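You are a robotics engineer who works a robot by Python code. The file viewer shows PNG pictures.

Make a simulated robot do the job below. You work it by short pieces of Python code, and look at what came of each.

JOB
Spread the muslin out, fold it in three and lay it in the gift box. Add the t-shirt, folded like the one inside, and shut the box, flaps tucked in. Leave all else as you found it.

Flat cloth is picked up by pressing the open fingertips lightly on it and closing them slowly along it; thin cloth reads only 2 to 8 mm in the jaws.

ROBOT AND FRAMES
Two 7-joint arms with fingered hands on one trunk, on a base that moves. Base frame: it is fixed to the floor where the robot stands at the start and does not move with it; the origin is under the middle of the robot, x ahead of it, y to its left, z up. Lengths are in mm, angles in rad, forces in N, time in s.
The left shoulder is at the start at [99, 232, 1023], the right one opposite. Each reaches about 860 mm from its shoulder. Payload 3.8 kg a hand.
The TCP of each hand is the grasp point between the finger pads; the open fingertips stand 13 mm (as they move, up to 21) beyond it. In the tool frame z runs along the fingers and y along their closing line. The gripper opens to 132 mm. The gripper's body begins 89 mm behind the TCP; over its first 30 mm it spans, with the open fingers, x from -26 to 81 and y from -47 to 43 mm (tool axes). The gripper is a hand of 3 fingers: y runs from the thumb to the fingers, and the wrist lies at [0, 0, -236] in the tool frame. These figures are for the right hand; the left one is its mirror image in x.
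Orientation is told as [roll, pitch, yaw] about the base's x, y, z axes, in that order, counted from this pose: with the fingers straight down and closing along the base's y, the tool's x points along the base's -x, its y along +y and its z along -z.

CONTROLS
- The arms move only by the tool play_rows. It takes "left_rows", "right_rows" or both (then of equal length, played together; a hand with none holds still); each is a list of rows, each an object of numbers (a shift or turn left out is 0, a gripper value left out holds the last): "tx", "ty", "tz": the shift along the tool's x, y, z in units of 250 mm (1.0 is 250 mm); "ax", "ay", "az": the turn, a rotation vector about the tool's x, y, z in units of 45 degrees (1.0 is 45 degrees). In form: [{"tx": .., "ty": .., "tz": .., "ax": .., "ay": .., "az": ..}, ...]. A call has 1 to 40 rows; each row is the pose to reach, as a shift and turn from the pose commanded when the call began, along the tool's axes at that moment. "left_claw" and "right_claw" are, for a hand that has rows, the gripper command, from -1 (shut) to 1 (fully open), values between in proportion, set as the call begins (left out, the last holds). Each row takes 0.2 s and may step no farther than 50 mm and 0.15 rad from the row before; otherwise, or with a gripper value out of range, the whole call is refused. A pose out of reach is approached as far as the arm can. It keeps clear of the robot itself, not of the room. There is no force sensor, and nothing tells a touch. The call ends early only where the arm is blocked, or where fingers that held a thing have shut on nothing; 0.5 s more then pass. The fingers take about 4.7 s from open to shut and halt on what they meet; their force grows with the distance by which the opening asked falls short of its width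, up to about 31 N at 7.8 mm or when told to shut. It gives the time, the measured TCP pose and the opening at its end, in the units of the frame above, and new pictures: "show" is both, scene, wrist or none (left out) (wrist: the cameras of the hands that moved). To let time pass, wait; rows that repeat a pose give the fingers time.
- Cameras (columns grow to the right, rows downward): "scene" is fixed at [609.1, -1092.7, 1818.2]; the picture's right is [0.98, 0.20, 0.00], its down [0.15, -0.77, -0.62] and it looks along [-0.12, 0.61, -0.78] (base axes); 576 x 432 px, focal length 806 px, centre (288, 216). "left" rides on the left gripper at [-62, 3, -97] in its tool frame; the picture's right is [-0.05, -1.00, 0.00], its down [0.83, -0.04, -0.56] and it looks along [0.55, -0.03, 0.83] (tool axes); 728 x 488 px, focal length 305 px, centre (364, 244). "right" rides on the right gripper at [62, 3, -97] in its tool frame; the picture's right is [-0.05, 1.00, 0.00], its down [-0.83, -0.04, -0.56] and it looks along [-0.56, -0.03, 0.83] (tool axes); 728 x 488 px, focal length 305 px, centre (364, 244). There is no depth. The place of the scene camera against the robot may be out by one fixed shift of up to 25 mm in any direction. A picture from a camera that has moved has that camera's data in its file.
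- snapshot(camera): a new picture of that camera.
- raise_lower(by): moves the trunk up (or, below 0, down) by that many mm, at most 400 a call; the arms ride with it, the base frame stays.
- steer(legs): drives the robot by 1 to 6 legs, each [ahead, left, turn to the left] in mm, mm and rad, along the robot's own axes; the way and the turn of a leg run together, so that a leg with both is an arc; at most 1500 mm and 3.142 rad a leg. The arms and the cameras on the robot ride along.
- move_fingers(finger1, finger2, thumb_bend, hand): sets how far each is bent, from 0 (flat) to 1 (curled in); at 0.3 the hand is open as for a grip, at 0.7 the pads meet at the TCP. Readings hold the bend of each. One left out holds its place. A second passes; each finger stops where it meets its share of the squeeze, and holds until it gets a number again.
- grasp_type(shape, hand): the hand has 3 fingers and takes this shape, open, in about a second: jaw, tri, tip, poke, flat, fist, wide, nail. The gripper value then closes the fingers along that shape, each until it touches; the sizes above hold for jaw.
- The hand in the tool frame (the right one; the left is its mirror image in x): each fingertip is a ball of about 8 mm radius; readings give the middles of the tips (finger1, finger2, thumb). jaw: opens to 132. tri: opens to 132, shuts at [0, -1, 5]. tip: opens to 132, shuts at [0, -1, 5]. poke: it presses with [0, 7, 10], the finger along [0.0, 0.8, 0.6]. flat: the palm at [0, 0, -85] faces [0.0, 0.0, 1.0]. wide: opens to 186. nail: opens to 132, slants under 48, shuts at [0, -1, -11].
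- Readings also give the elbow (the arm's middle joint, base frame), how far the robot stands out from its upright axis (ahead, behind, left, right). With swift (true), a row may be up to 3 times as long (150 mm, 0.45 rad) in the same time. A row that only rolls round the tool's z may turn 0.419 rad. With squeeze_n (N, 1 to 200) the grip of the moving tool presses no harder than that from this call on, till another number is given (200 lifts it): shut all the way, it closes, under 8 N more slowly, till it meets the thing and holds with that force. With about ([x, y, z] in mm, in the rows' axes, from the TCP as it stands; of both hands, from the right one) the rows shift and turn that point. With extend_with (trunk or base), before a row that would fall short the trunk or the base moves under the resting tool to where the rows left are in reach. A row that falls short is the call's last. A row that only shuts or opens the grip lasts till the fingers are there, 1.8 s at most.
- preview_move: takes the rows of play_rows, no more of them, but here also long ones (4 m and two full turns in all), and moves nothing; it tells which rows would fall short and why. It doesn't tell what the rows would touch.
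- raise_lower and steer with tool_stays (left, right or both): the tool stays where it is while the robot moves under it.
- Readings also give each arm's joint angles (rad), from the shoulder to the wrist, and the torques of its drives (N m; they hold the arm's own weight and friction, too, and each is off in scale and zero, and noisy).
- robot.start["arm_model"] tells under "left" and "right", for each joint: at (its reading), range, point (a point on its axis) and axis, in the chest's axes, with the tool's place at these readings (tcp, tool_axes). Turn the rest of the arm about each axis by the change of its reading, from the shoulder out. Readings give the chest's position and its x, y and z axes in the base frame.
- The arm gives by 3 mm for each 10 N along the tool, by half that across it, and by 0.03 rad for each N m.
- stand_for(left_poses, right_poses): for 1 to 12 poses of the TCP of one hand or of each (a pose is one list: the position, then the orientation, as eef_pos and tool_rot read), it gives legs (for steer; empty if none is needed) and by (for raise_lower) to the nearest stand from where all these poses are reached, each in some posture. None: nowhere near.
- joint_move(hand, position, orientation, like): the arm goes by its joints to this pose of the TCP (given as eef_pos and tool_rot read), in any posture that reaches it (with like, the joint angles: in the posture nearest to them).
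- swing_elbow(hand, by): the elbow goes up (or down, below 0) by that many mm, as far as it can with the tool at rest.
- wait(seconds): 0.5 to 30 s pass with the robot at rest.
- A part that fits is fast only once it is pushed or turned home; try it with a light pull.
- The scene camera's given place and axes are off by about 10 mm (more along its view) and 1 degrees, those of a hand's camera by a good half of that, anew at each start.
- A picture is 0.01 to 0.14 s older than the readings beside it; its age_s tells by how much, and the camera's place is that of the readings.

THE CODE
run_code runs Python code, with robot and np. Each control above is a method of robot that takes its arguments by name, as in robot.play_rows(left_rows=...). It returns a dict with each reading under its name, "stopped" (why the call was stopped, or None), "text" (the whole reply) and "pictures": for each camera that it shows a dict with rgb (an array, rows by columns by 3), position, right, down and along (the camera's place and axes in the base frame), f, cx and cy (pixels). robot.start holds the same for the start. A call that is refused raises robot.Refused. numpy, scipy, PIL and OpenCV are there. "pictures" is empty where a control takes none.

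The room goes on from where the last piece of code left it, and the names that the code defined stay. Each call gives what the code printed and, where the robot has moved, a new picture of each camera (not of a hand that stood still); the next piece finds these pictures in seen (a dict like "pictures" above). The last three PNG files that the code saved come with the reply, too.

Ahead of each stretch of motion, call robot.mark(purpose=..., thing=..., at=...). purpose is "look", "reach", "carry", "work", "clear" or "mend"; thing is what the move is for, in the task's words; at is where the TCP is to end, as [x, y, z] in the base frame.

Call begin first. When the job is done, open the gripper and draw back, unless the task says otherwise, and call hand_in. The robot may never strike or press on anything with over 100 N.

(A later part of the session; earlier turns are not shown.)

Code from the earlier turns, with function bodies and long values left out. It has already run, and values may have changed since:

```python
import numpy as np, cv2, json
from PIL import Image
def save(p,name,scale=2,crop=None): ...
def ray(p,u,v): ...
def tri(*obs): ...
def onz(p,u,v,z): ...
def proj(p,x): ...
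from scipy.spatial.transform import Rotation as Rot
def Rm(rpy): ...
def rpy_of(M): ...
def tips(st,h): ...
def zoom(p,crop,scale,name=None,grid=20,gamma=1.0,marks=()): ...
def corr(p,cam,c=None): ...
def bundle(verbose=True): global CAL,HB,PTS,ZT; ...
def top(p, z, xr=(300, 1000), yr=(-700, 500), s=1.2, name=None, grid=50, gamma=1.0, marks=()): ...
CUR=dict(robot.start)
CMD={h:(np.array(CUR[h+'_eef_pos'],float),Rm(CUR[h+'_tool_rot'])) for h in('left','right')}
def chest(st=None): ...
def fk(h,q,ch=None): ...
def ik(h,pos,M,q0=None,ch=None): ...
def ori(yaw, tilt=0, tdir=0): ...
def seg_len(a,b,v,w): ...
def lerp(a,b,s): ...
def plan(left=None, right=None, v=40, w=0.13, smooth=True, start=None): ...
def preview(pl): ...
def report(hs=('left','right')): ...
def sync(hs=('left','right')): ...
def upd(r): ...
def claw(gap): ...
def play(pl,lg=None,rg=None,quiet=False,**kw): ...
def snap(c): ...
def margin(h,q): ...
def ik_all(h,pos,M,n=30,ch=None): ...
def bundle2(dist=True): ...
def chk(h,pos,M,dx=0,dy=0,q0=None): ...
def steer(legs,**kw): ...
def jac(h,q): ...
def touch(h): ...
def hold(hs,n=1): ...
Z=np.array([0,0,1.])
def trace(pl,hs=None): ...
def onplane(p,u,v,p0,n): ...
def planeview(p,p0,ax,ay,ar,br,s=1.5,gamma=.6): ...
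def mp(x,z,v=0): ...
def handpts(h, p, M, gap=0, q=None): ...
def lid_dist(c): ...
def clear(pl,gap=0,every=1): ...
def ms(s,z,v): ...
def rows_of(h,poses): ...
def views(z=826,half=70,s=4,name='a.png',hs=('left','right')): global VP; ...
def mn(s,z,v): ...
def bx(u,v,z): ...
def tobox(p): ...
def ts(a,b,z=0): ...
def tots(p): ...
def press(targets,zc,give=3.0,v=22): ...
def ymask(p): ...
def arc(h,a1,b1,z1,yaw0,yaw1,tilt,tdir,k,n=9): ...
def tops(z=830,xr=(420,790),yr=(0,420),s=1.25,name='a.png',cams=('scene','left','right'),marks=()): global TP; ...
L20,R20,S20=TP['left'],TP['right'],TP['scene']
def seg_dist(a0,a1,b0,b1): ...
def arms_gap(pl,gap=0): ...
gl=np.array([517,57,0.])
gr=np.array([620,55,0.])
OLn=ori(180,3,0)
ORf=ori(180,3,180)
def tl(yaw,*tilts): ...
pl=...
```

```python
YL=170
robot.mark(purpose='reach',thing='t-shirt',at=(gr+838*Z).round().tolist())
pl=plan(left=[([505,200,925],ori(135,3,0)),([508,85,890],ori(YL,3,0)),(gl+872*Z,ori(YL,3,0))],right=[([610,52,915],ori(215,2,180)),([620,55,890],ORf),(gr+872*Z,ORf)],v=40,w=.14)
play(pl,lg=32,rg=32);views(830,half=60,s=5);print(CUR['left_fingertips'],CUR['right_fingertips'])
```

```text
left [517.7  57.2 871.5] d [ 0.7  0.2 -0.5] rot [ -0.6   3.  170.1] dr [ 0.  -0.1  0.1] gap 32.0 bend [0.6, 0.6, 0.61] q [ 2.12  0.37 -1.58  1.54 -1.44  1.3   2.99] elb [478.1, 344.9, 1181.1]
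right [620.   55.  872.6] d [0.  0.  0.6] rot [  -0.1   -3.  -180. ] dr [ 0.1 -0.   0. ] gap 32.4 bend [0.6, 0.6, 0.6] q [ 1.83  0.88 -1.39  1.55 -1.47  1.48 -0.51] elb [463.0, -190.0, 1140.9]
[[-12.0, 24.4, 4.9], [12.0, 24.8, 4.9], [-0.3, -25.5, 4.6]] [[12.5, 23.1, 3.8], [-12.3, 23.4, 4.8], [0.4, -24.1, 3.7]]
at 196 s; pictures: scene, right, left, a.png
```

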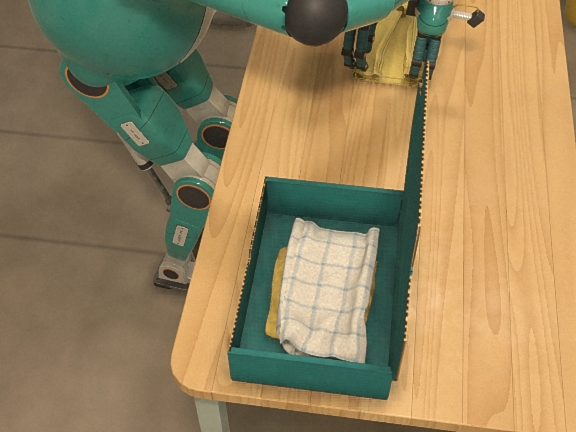

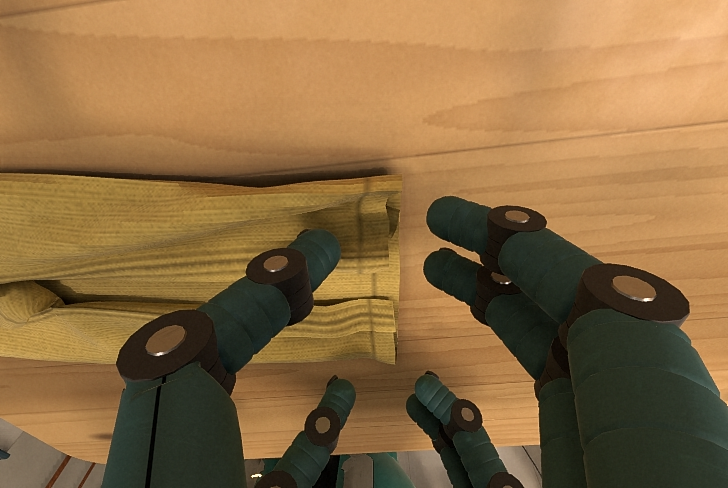

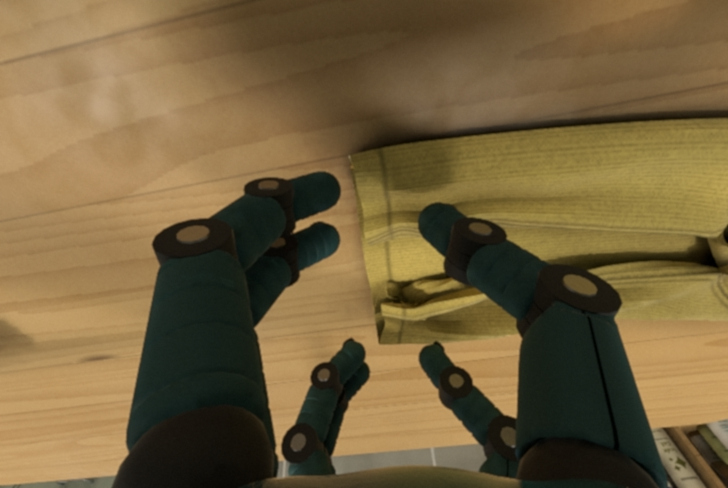

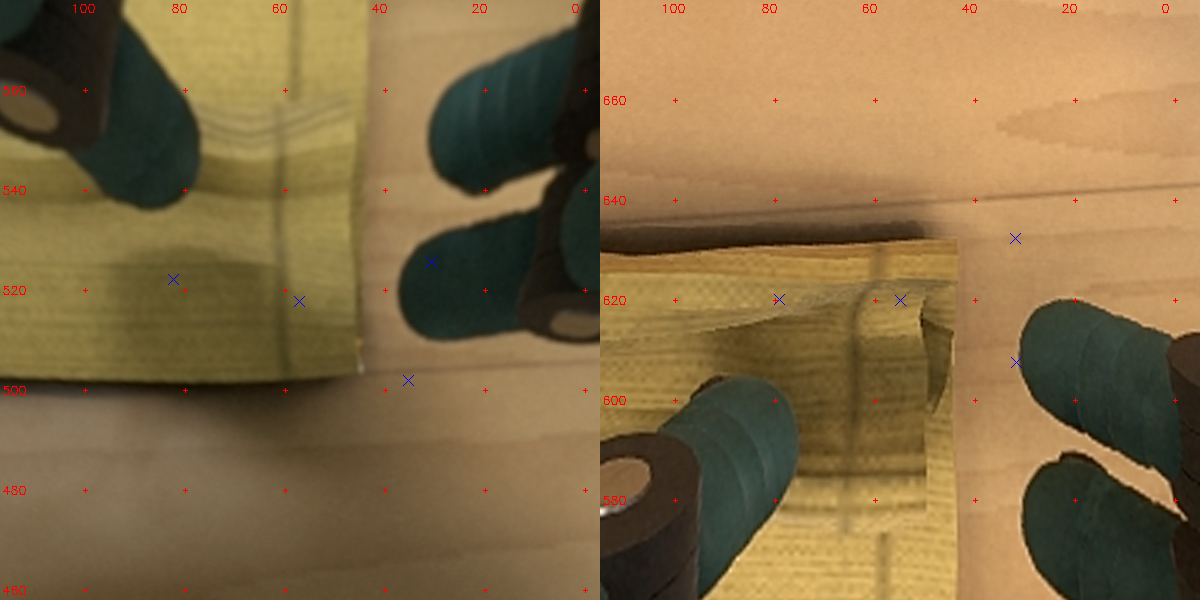

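```python
gl=np.array([520,57,0.]);gr=np.array([614,58,0.])
press({'left':gl,'right':gr},{'left':838,'right':840},give=3.5,v=15)
La,Ra=snap('left'),snap('right')
play(hold(['left','right'],2),lg=0,rg=0)
print(CUR['left_fingertips'],CUR['right_fingertips'])
Image.fromarray(np.hstack([La['rgb'],Ra['rgb']])).save('a.png')
```

```text
{'left': (836.8, 2.3), 'right': (840.5, 4.0)}
left [521.3  57.7 835.7] d [1.3 0.7 1.2] rot [ -0.8   3.1 170.1] dr [ 0.3 -0.2  0.1] gap 3.9 bend [0.73, 0.74, 0.65] q [ 2.07  0.34 -1.62  1.51 -1.49  1.26  2.99] elb [480.0, 341.1, 1160.0]
right [613.7  59.1 839.1] d [-0.3  1.1  2.6] rot [  -0.3   -2.9 -179.9] dr [ 0.3 -0.1  0.1] gap 2.8 bend [0.74, 0.73, 0.66] q [ 1.8   0.87 -1.43  1.57 -1.5   1.41 -0.49] elb [465.0, -188.9, 1127.9]
[[-12.3, -0.3, 3.0], [12.0, -1.1, 2.6], [-0.6, -12.5, 2.0]] [[12.4, -0.8, 3.1], [-12.2, 0.4, 3.6], [0.2, -11.5, 2.4]]
at 200 s; pictures: scene, right, left, a.png
```

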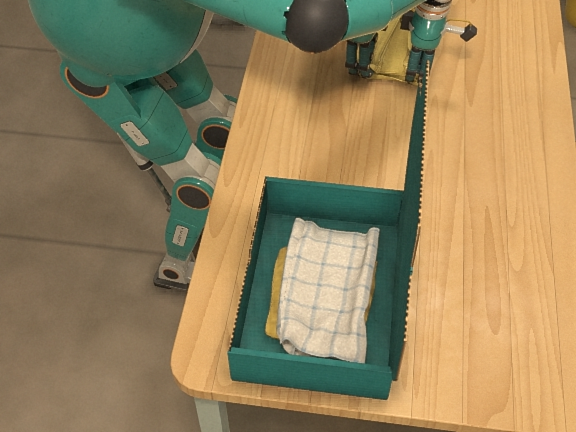

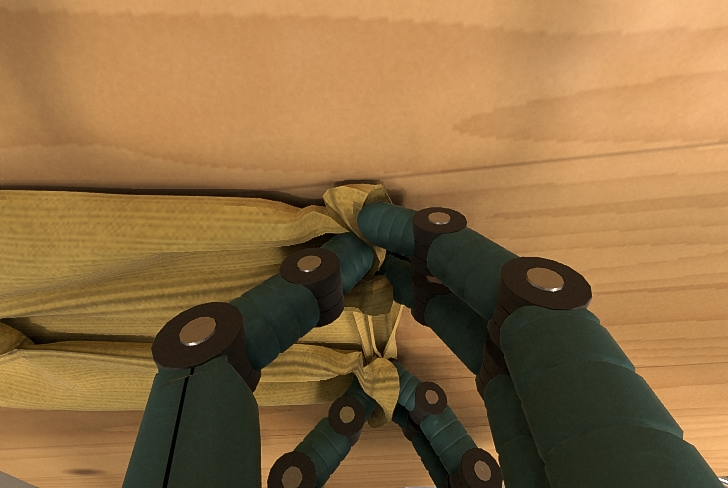

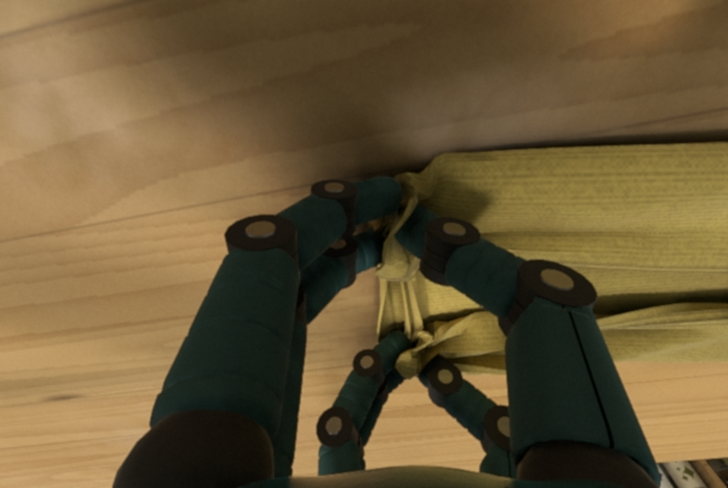

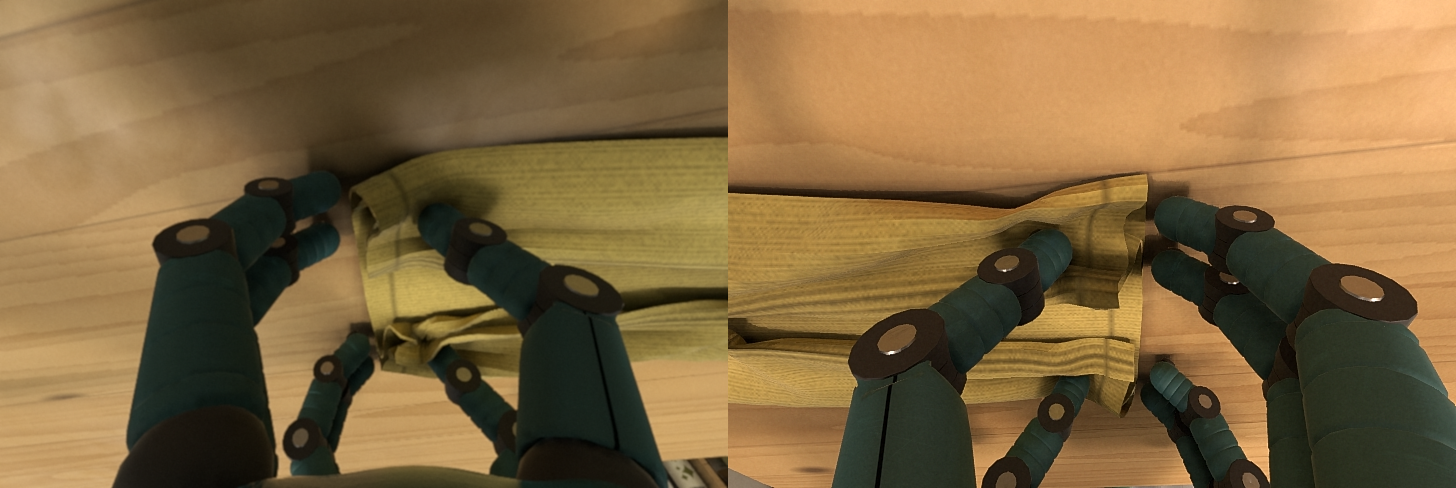

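```python
pl=plan(left=[([520,56,850],None),([519,45,920],tl(YL,(4,0))),([518,22,1015],tl(YL,(5,0)))],right=[([614,57,853],None),([613,46,922],None),([612,23,1017],tl(180,(3,180)))],v=[12,22,24])
r=preview(pl)
if 'every row is in reach' in r['text']:
    robot.mark(purpose='work',thing='t-shirt',at=[612,23,1017])
    play(pl);tops(832,xr=(450,700),yr=(-20,320),s=1.6)
```

```text
{'left': 10, 'right': 10} every row is in reach
left fingertips at the last pose, as now bent (base frame): [[507.0, 24.0, 1011.0], [530.0, 21.0, 1013.0], [521.0, 35.0, 1013.0]]
right fingertips at the last pose, as now bent (base frame): [[624.0, 24.0, 1013.0], [600.0, 23.0, 1014.0], [612.0, 35.0, 1015.0]]
left [ 518.6   22.7 1014.6] d [ 0.6  0.7 -0.4] rot [ -0.9   5.  170. ] dr [ 0.  -0.1  0. ] gap 3.9 bend [0.74, 0.74, 0.66] q [ 2.34  0.34 -1.42  1.37 -1.27  1.52  2.92] elb [453.9, 318.0, 1252.0]
right [ 611.7   22.4 1017.8] d [-0.3 -0.6  0.8] rot [  -0.1   -2.9 -179.8] dr [ 0.1 -0.1  0.2] gap 2.5 bend [0.74, 0.73, 0.66] q [ 2.03  1.02 -1.28  1.56 -1.29  1.72 -0.56] elb [443.3, -212.0, 1210.0]
at 202 s; pictures: scene, right, left, a.png
```

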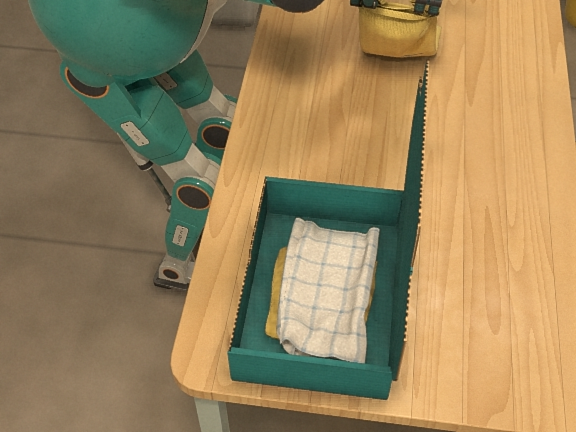

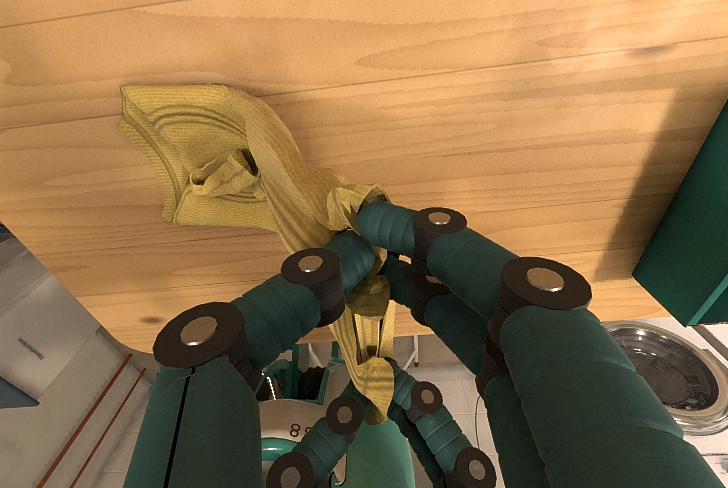

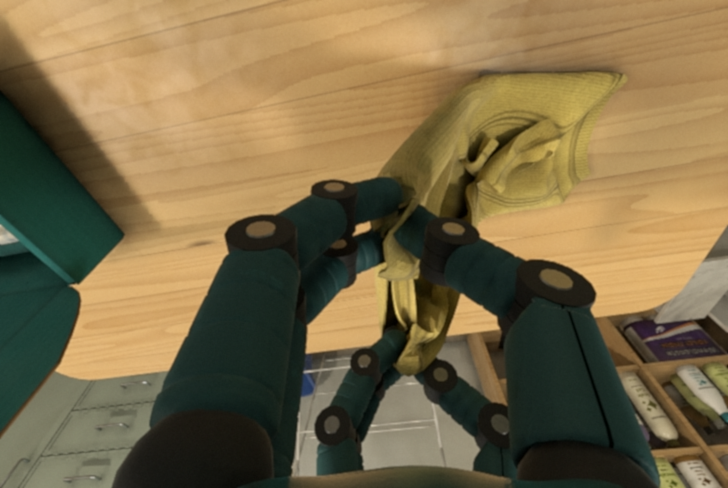

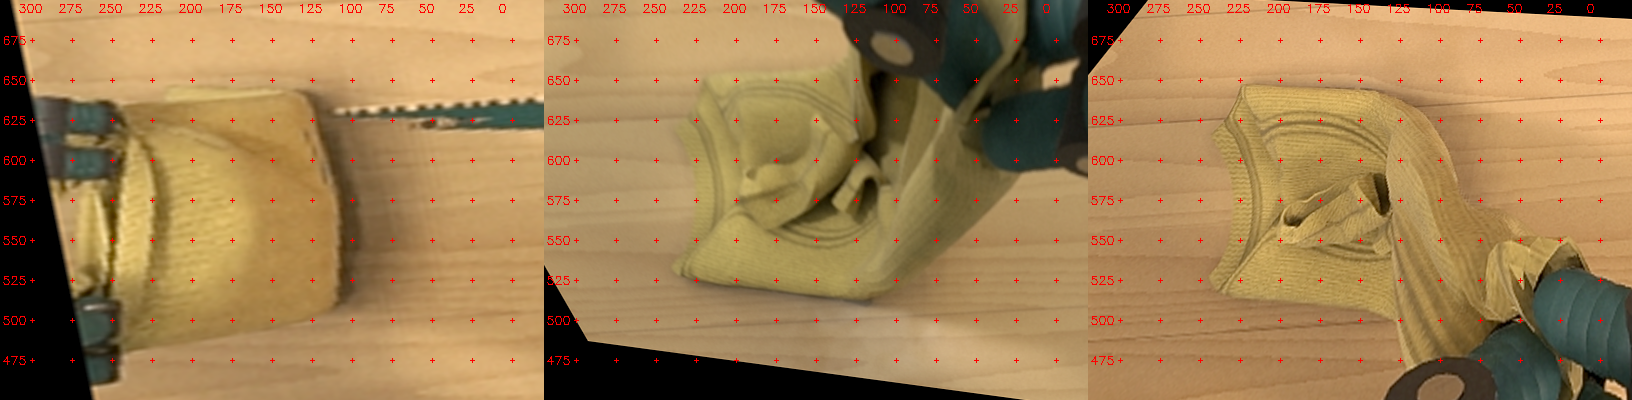

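```python
zoom(seen['scene'],(345,0,455,70),10,'b.png',grid=0)
way=[(60,990,0,570),(130,935,10,577),(186,884,20,580),(199,868,24,580)]
pl=plan(left=[([c-47,y,z],tl(YL,(5,0),(t,-90))) for y,z,t,c in way],right=[([c+47,y,z],tl(180,(3,180),(t,-90))) for y,z,t,c in way],v=[22,22,20,10])
r=preview(pl)
if 'every row is in reach' in r['text']:
    robot.mark(purpose='work',thing='t-shirt',at=[627,199,868])
    play(pl);tops(840,xr=(470,690),yr=(30,290),s=2)
```

```text
{'left': 14, 'right': 14} every row is in reach
left fingertips at the last pose, as now bent (base frame): [[522.0, 199.0, 864.0], [545.0, 197.0, 867.0], [536.0, 210.0, 861.0]]
right fingertips at the last pose, as now bent (base frame): [[639.0, 198.0, 864.0], [615.0, 197.0, 865.0], [627.0, 208.0, 862.0]]
left [533.8 198.6 867.8] d [ 0.8 -0.4 -0.2] rot [ 22.9   8.3 172.7] dr [ 0.1  0.2 -0.1] gap 3.9 bend [0.73, 0.74, 0.66] q [ 1.82  1.06 -1.48  2.06 -1.61  0.92  2.83] elb [437.1, 575.1, 1151.0]
right [627.2 198.3 868.4] d [ 0.2 -0.7  0.4] rot [ 24.   -2.6 178.9] dr [ 0.  -0.2  0.2] gap 2.3 bend [0.74, 0.73, 0.66] q [ 2.04  0.13 -1.58  0.76 -1.5   1.78 -0.53] elb [464.0, 56.1, 1130.9]
at 206 s; pictures: scene, right, left, b.png, a.png
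```

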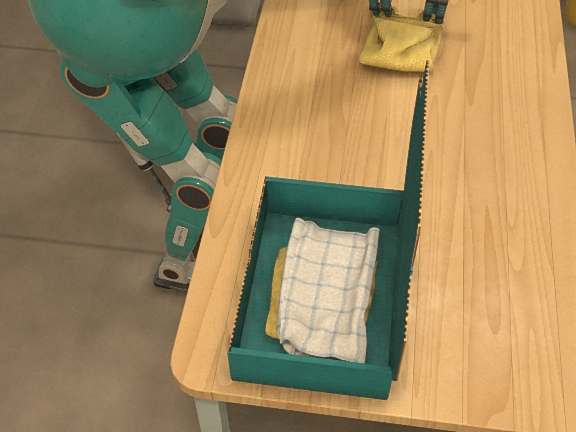

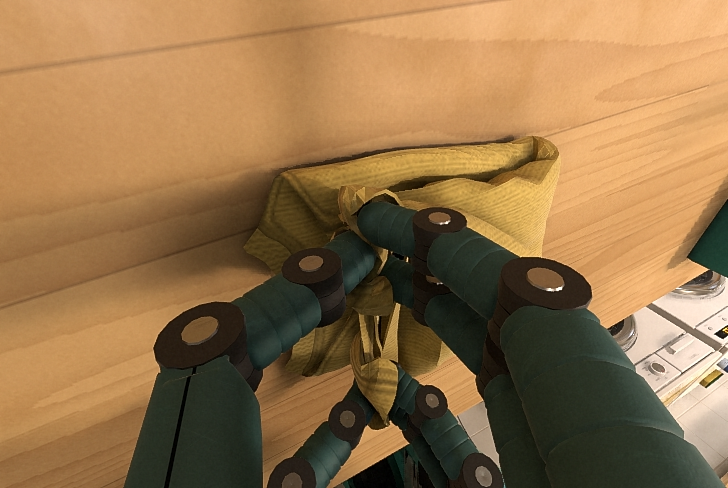

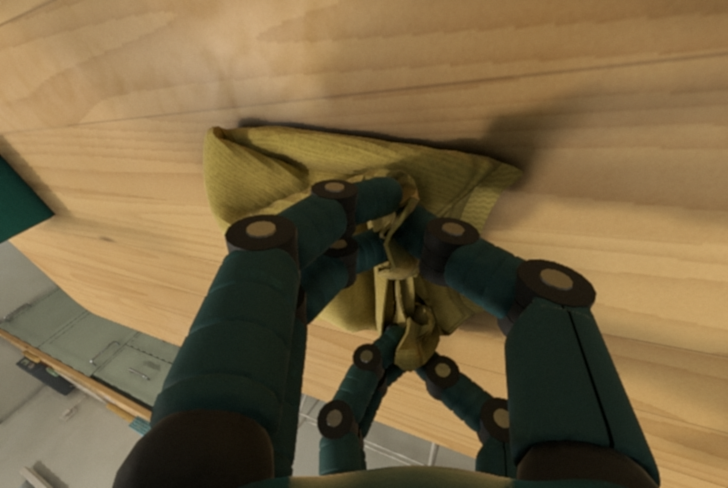

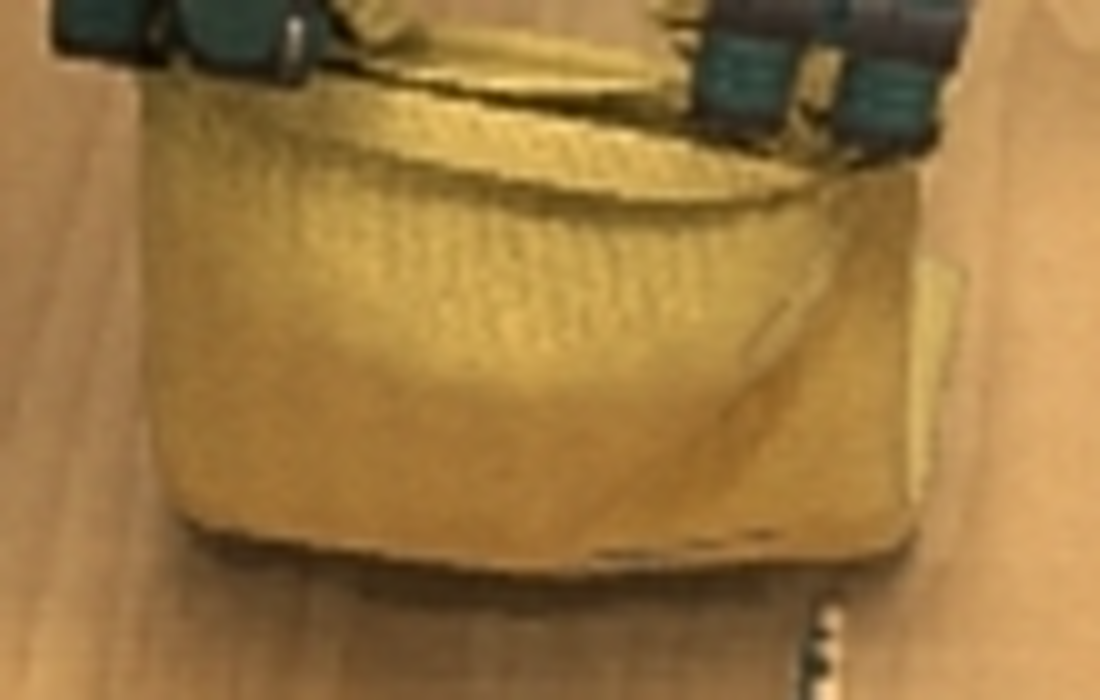

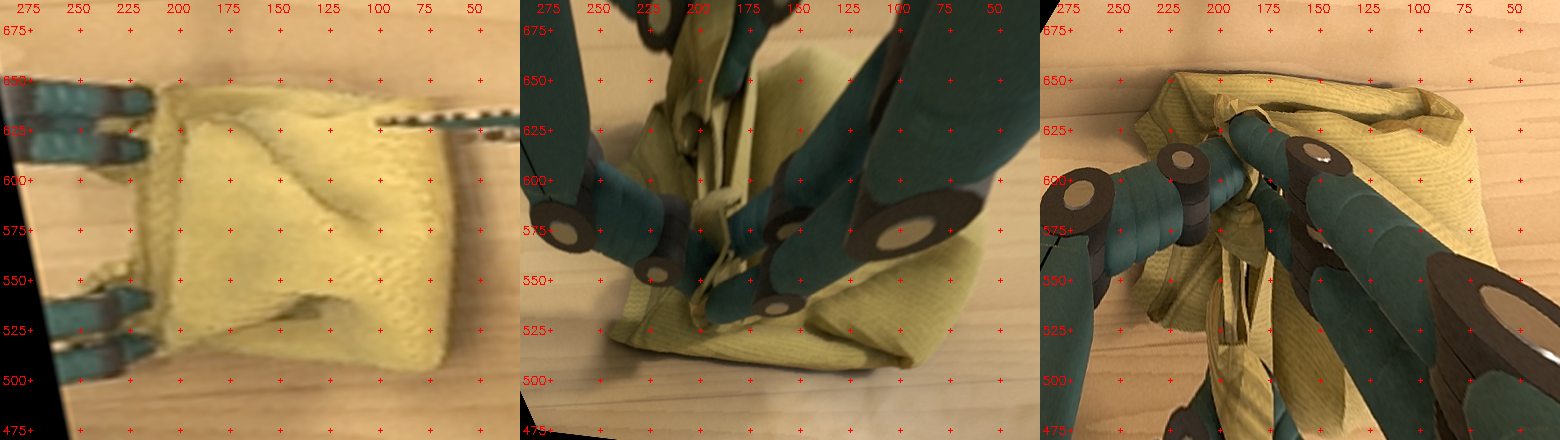

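```python
report()
tops(832,(470,700),(30,290),2.2)
P={c:snap(c) for c in ('scene','left','right')}
from PIL import Image
Image.fromarray(np.hstack([P['left']['rgb'],P['right']['rgb']])).save('b.png')
Image.fromarray(P['scene']['rgb']).resize((1152,864),Image.LANCZOS).save('c.png')
```

```text
left [533.8 198.6 867.8] d [ 0.8 -0.4 -0.2] rot [ 22.9   8.3 172.7] dr [ 0.1  0.2 -0.1] gap 3.9 bend [0.73, 0.74, 0.66] q [ 1.82  1.06 -1.48  2.06 -1.61  0.92  2.83] elb [437.1, 575.1, 1151.0]
right [627.2 198.3 868.4] d [ 0.2 -0.7  0.4] rot [ 24.   -2.6 178.9] dr [ 0.  -0.2  0.2] gap 2.3 bend [0.74, 0.73, 0.66] q [ 2.04  0.13 -1.58  0.76 -1.5   1.78 -0.53] elb [464.0, 56.1, 1130.9]
at 206 s; pictures: a.png, b.png, c.png
```

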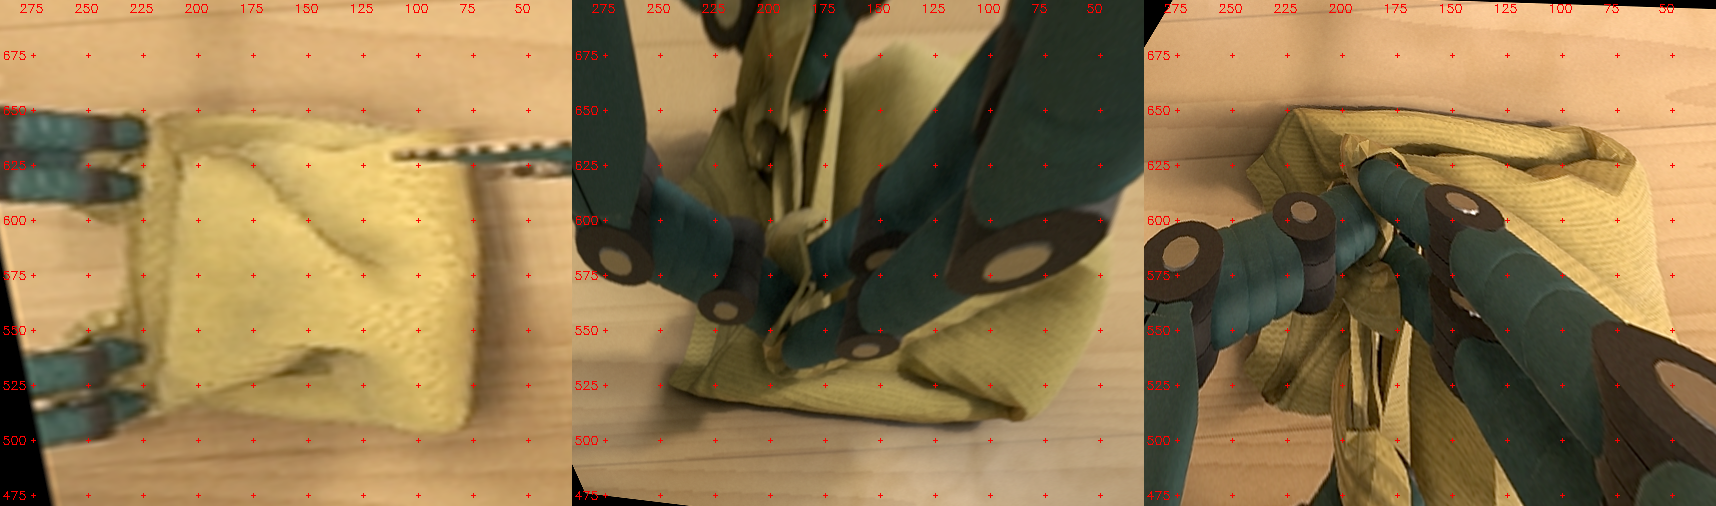

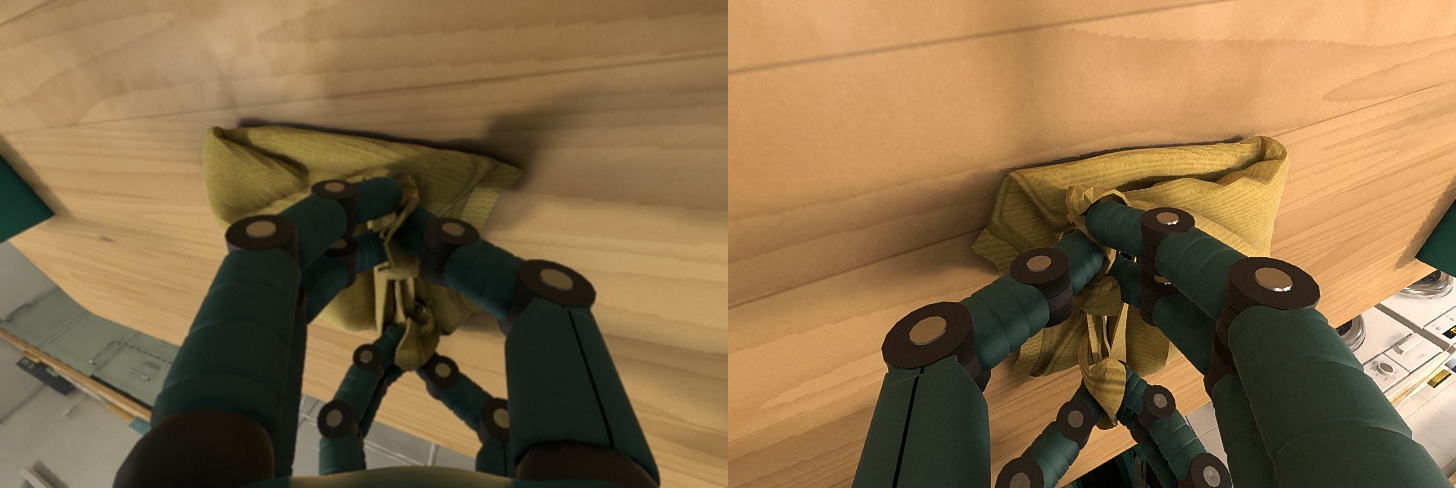

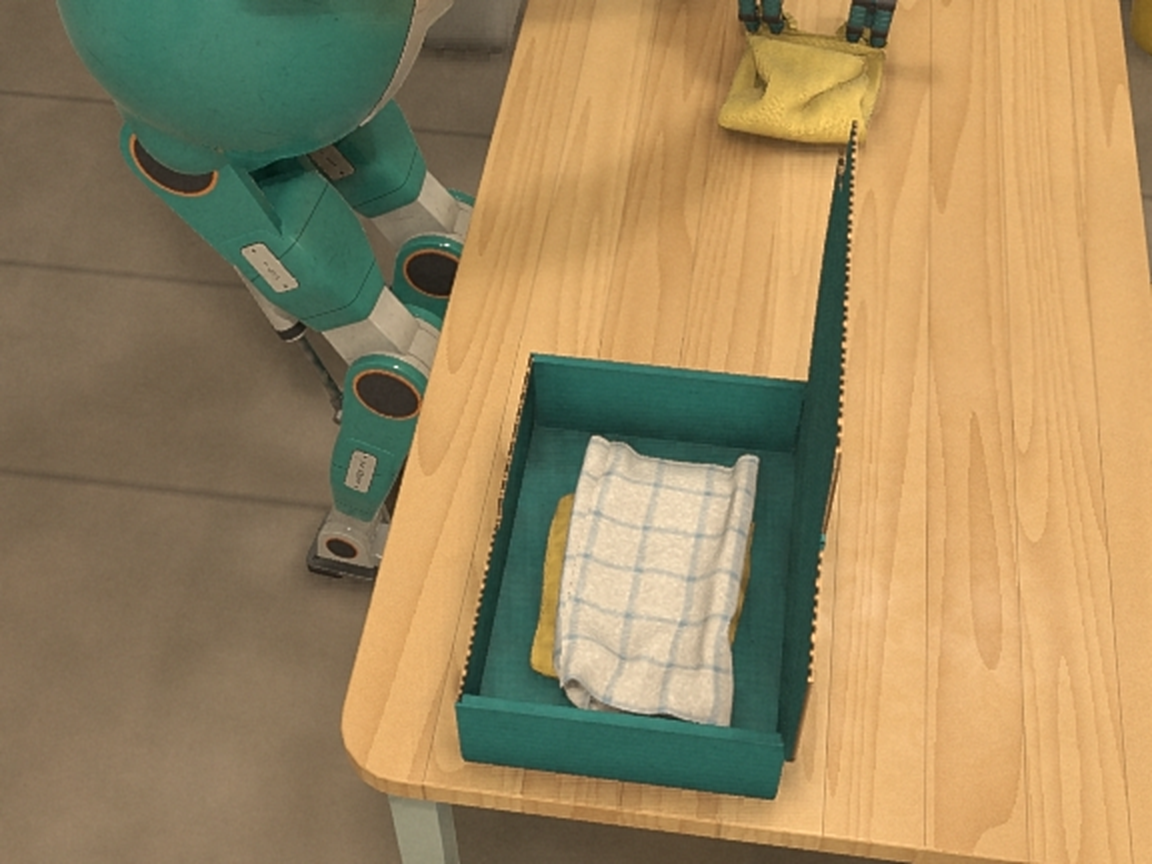

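```python
ML0=tl(170,(5,0),(24,-90)); MR0=tl(180,(3,180),(24,-90))
MLv=tl(170,(3,0)); MRv=tl(180,(3,180))
p1=plan(left=[((533,202,862),ML0)],right=[((627,202,862),MR0)],v=1.6)
print(len(p1['left']) if isinstance(p1,dict) and 'left' in p1 else type(p1))
st={'left':(np.array([533,202,862.]),ML0),'right':(np.array([627,202,862.]),MR0)}
import inspect; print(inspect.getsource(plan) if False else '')
try:
    p2=plan(left=[((533,240,862),tl(170,(4,0),(18,-90))),((533,250,905),MLv)],right=[((627,240,862),tl(180,(3,180),(18,-90))),((627,250,905),MRv)],v=14,start=st)
    print(preview(p2)['text'][:400])
    print(arms_gap(p2,26))
except Exception as e: print('err',e)
print(p1.keys() if isinstance(p1,dict) else None)
```

```text
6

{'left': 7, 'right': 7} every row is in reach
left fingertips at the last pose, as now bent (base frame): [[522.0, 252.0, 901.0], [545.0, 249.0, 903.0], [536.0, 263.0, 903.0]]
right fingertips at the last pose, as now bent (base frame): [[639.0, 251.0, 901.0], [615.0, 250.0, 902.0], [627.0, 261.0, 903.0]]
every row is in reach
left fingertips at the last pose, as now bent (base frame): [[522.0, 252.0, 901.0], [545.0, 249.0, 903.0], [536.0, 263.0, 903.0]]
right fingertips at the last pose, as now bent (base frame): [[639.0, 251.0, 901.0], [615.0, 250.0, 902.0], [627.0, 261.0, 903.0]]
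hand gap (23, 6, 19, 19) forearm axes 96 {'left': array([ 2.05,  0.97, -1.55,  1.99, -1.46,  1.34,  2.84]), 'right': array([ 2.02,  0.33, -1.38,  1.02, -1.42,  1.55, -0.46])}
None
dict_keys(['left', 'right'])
at 206 s; pictures: scene
```

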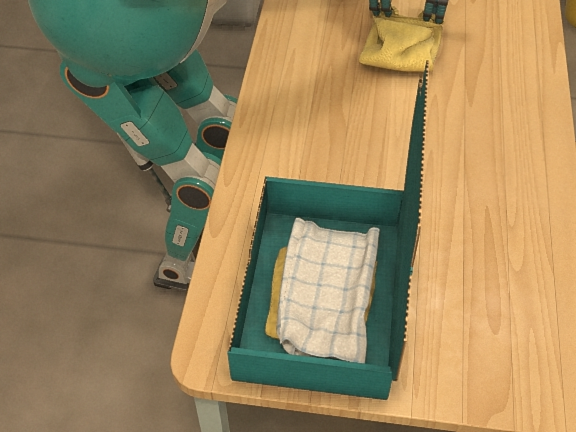

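```python
robot.mark(purpose="clear",thing="t-shirt",at=[533,250,905])
p1=plan(left=[((533,202,863),ML0)],right=[((627,202,863),MR0)],v=1.6)
play(p1,lg=24,rg=24)
p2=plan(left=[((533,238,863),tl(170,(4,0),(18,-90))),((533,245,905),MLv)],right=[((627,238,863),tl(180,(3,180),(18,-90))),((627,245,905),MRv)],v=12)
play(p2,lg=24,rg=24)
tops(836,(470,700),(30,290),2.2)
```

```text
left [533.7 202.3 862.8] d [ 0.7  0.3 -0.2] rot [ 22.8   8.3 172.8] dr [0.2 0.2 0. ] gap 25.1 bend [0.63, 0.62, 0.63] q [ 1.81  1.06 -1.49  2.06 -1.62  0.91  2.82] elb [436.1, 577.1, 1148.1]
right [626.9 201.5 863.1] d [-0.1 -0.5  0.1] rot [ 23.9  -2.6 179. ] dr [ 0.1 -0.2  0.2] gap 18.2 bend [0.65, 0.65, 0.65] q [ 2.03  0.11 -1.58  0.74 -1.51  1.77 -0.53] elb [462.1, 59.9, 1127.9]
left [533.  246.1 905.2] d [0.  1.1 0.2] rot [ -0.3   2.9 170.1] dr [-0.2  0.1  0.1] gap 24.8 bend [0.63, 0.62, 0.62] q [ 2.04  0.96 -1.54  1.98 -1.46  1.34  2.84] elb [451.8, 531.1, 1204.0]
right [627.  244.8 905.8] d [ 0.  -0.2  0.8] rot [  -0.1   -2.9 -179.9] dr [ 0.1 -0.1  0.1] gap 23.2 bend [0.63, 0.63, 0.63] q [ 2.01  0.35 -1.39  1.04 -1.42  1.55 -0.46] elb [482.2, -10.0, 1152.1]
at 211 s; pictures: scene, right, left, a.png
```

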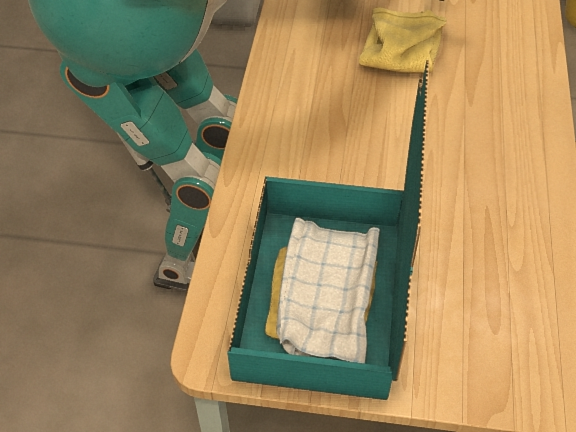

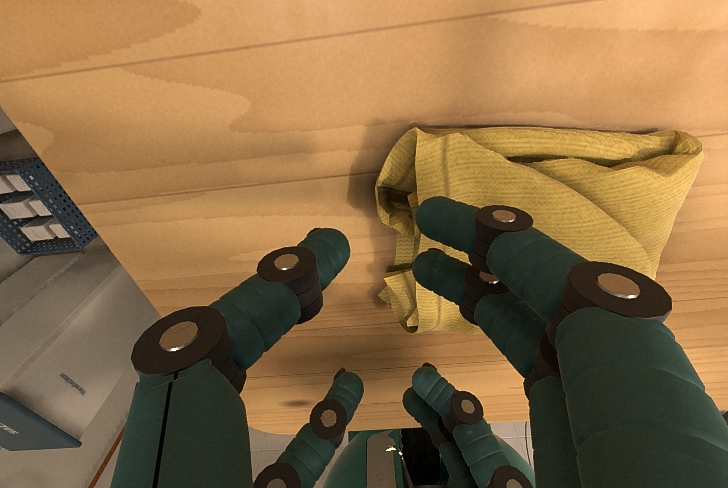

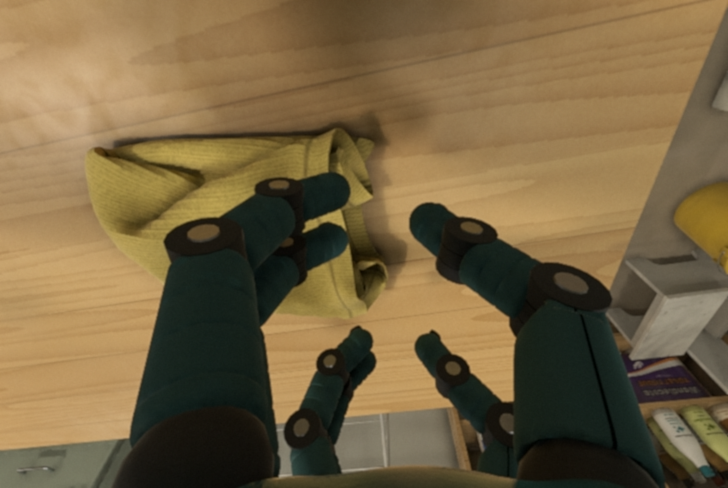

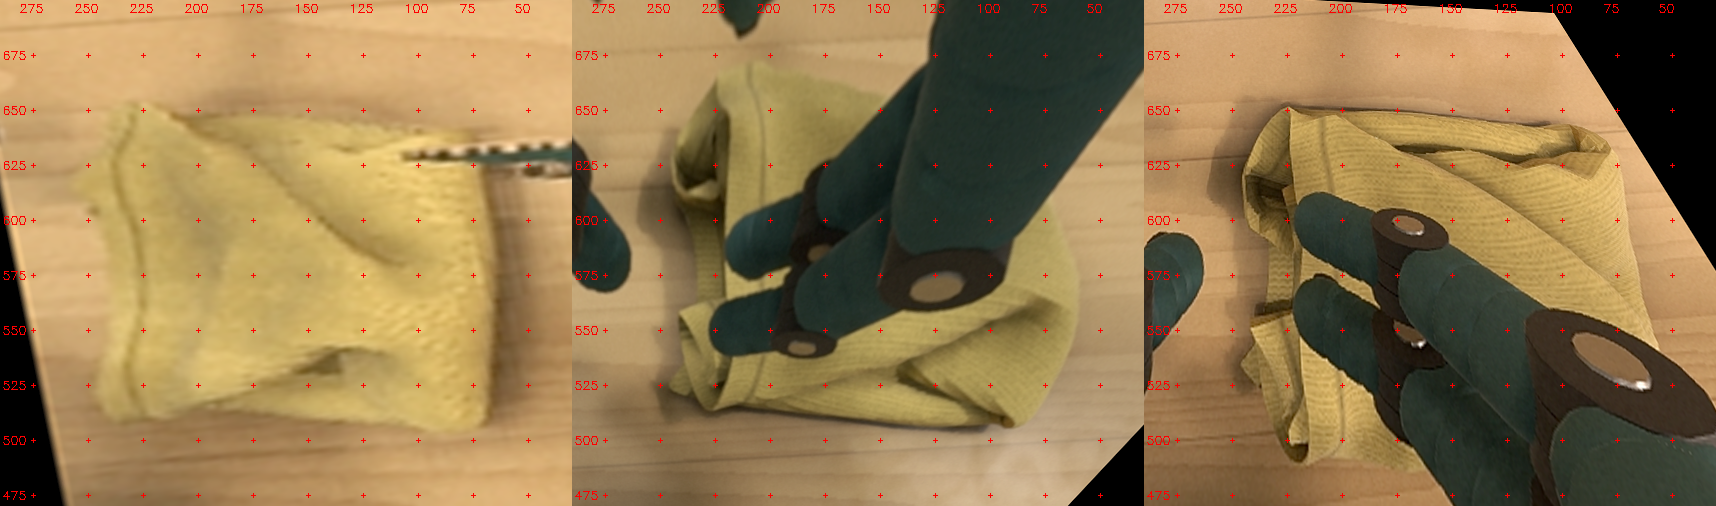

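```python
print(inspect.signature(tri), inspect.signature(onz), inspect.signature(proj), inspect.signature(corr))
PL=snap('left'); PR=snap('right'); PS=snap('scene')
zoom(PL,(280,100,440,340),4,'a.png',gamma=0.75)
zoom(PR,(340,110,500,350),4,'b.png',gamma=0.85)
zoom(PS,(345,0,460,85),8,'c.png')
print(TP.keys() if isinstance(TP,dict) else type(TP))
```

```text
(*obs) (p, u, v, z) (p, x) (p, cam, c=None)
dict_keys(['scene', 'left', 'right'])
at 211 s; pictures: a.png, b.png, c.png
```

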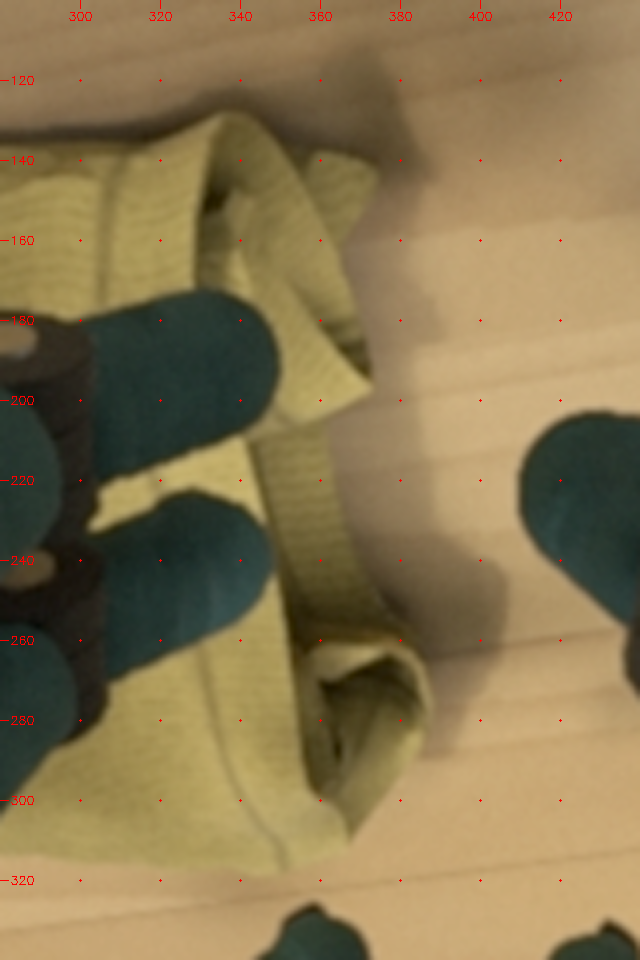

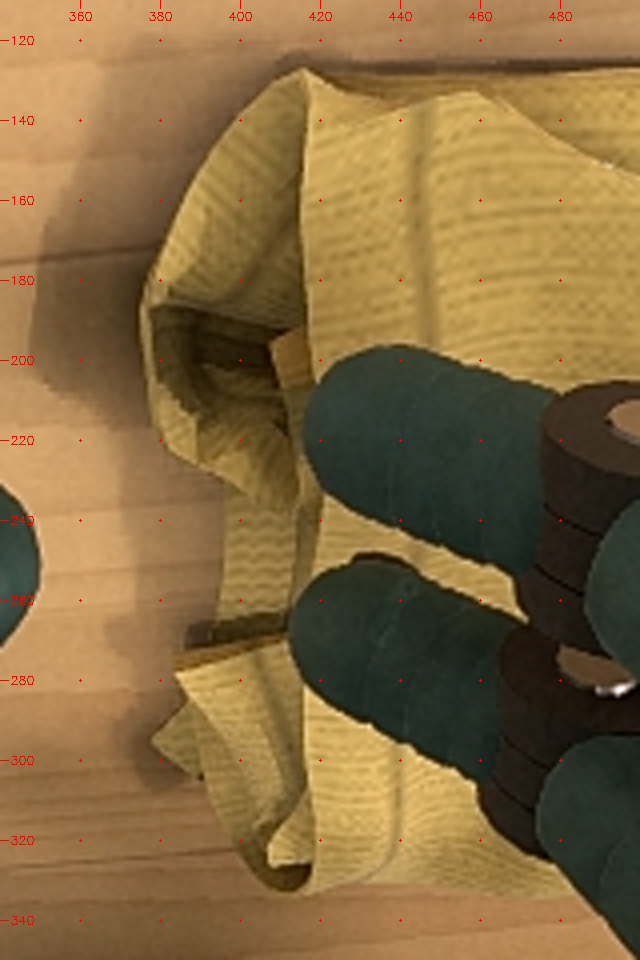

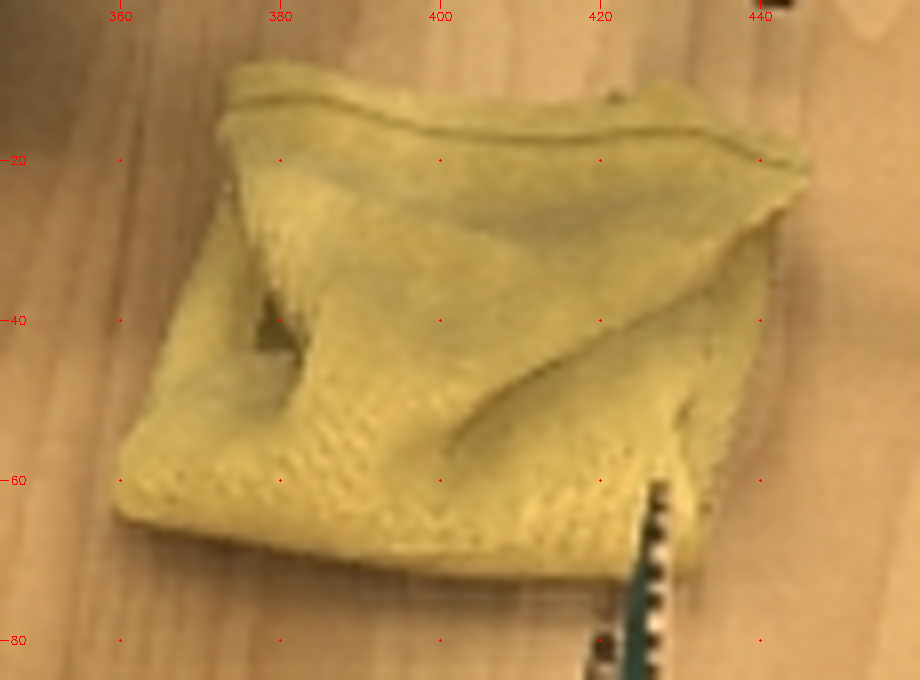

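```python
cL=corr(PL,'left'); cR=corr(PR,'right'); cS=corr(PS,'scene')
def t2(a,b):
    try: return tri((cL,*a),(cR,*b))
    except Exception as e: return e
for n,a,b in [('near hem corner',(337,128),(413,333)),('near hem flap tip',(372,197),(384,278)),('near collar tip',(374,143),(378,295)),('far hem corner',(364,313),(416,128)),('far curl',(387,275),(375,192)),('far curl end',(372,262),(383,222))]:
    print(n,t2(a,b))
print(onz(cL,364,240,828),onz(cR,395,250,828))
```

```text
near hem corner (array([509.7, 225.1, 850.5]), [3.4, 3.4])
near hem flap tip (array([555.6, 241.4, 840.6]), [0.4, 0.4])
near collar tip (array([527. , 246.1, 828.4]), [0.1, 0.1])
far hem corner (array([654.3, 224.3, 846.5]), [1.5, 1.5])
far curl (array([620.4, 245.1, 842. ]), [0.6, 0.6])
far curl end (array([603.1, 238.5, 845.7]), [3.3, 3.3])
[596.5 230.7 828. ] [569.3 233.5 828. ]
at 211 s; pictures: none, as the robot has not moved
```

```python
import dis
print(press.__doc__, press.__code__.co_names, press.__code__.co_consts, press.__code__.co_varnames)
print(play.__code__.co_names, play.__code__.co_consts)
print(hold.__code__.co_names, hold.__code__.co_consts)
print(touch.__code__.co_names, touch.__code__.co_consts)
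print(tips(CUR,'left'),tips(CUR,'right'))
print([k for k in CUR.keys()])
dis.dis(press)
```

```text
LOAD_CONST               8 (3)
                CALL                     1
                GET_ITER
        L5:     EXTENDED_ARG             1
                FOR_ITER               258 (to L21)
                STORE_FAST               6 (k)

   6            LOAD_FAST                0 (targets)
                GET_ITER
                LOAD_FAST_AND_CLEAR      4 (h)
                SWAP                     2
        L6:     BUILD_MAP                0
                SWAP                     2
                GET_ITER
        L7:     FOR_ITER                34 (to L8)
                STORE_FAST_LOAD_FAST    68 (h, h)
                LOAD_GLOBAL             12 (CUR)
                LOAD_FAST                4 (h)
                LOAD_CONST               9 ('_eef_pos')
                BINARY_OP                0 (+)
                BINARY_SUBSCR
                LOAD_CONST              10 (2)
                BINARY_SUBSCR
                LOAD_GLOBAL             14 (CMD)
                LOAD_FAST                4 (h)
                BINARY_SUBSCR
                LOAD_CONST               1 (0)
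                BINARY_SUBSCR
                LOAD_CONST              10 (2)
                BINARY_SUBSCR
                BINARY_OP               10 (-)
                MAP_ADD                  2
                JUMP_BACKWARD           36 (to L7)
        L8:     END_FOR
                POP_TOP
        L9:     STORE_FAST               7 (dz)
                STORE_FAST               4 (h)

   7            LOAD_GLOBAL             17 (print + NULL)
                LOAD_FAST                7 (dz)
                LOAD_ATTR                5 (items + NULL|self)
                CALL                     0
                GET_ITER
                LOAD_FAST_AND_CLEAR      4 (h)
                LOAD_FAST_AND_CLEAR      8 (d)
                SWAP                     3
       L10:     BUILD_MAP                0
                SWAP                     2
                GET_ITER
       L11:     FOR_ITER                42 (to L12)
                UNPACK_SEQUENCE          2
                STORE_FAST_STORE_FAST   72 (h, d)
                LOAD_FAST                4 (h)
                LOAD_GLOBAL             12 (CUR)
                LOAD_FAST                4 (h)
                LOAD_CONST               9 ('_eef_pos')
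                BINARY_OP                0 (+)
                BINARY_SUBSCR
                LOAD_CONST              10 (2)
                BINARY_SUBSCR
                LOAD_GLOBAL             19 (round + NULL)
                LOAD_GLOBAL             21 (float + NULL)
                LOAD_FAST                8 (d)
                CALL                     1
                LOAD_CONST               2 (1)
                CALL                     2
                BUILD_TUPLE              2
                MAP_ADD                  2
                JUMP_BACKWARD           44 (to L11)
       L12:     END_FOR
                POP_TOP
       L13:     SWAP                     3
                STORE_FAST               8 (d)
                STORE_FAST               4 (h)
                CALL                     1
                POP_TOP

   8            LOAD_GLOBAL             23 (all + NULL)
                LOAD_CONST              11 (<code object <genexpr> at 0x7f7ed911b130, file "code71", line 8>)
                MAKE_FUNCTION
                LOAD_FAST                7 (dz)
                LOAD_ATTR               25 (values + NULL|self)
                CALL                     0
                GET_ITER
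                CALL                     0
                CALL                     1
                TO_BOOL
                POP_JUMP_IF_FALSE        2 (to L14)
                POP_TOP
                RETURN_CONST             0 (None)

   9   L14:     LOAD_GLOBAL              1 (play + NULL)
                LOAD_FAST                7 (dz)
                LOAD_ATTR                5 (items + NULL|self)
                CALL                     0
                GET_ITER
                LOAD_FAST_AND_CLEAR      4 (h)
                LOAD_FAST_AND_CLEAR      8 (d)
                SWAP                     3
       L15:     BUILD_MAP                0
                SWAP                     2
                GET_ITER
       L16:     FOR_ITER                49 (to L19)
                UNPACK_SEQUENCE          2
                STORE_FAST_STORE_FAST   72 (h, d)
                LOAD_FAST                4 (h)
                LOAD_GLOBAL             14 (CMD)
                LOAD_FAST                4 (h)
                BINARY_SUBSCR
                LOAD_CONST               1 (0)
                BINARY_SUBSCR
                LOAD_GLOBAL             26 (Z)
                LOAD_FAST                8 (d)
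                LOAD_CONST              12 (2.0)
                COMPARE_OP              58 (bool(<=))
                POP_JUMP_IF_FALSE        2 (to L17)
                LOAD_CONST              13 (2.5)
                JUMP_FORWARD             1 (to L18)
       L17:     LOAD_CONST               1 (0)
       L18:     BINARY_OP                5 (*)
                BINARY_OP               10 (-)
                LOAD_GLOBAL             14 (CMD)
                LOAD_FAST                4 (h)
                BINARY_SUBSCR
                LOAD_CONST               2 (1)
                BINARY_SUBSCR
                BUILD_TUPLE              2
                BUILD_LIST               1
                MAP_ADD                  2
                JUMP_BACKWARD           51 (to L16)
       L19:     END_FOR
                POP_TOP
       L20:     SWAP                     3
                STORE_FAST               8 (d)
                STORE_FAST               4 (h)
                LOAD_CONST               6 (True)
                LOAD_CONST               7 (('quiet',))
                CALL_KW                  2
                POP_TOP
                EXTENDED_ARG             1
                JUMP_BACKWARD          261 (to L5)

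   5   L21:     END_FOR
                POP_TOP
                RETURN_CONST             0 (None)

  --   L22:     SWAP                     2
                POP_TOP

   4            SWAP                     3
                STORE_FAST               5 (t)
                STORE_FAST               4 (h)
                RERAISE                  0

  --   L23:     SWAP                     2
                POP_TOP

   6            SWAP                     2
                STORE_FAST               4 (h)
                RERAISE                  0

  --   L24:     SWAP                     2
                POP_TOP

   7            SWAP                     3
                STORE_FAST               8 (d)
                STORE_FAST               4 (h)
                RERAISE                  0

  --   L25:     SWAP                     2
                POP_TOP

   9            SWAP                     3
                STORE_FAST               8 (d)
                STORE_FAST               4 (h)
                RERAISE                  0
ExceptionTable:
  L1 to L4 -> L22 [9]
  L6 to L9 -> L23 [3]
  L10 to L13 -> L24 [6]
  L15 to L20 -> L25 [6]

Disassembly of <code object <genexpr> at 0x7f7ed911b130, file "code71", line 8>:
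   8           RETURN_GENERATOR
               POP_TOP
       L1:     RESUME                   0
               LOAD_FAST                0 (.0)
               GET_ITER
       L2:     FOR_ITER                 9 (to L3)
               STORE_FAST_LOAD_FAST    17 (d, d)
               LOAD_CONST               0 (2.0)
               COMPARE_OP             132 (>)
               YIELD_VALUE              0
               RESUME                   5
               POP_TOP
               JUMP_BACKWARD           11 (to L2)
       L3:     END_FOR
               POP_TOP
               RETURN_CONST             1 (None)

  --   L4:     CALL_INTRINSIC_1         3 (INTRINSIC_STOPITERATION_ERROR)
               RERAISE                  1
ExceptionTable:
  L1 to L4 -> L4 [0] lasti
at 211 s; pictures: none, as the robot has not moved
```

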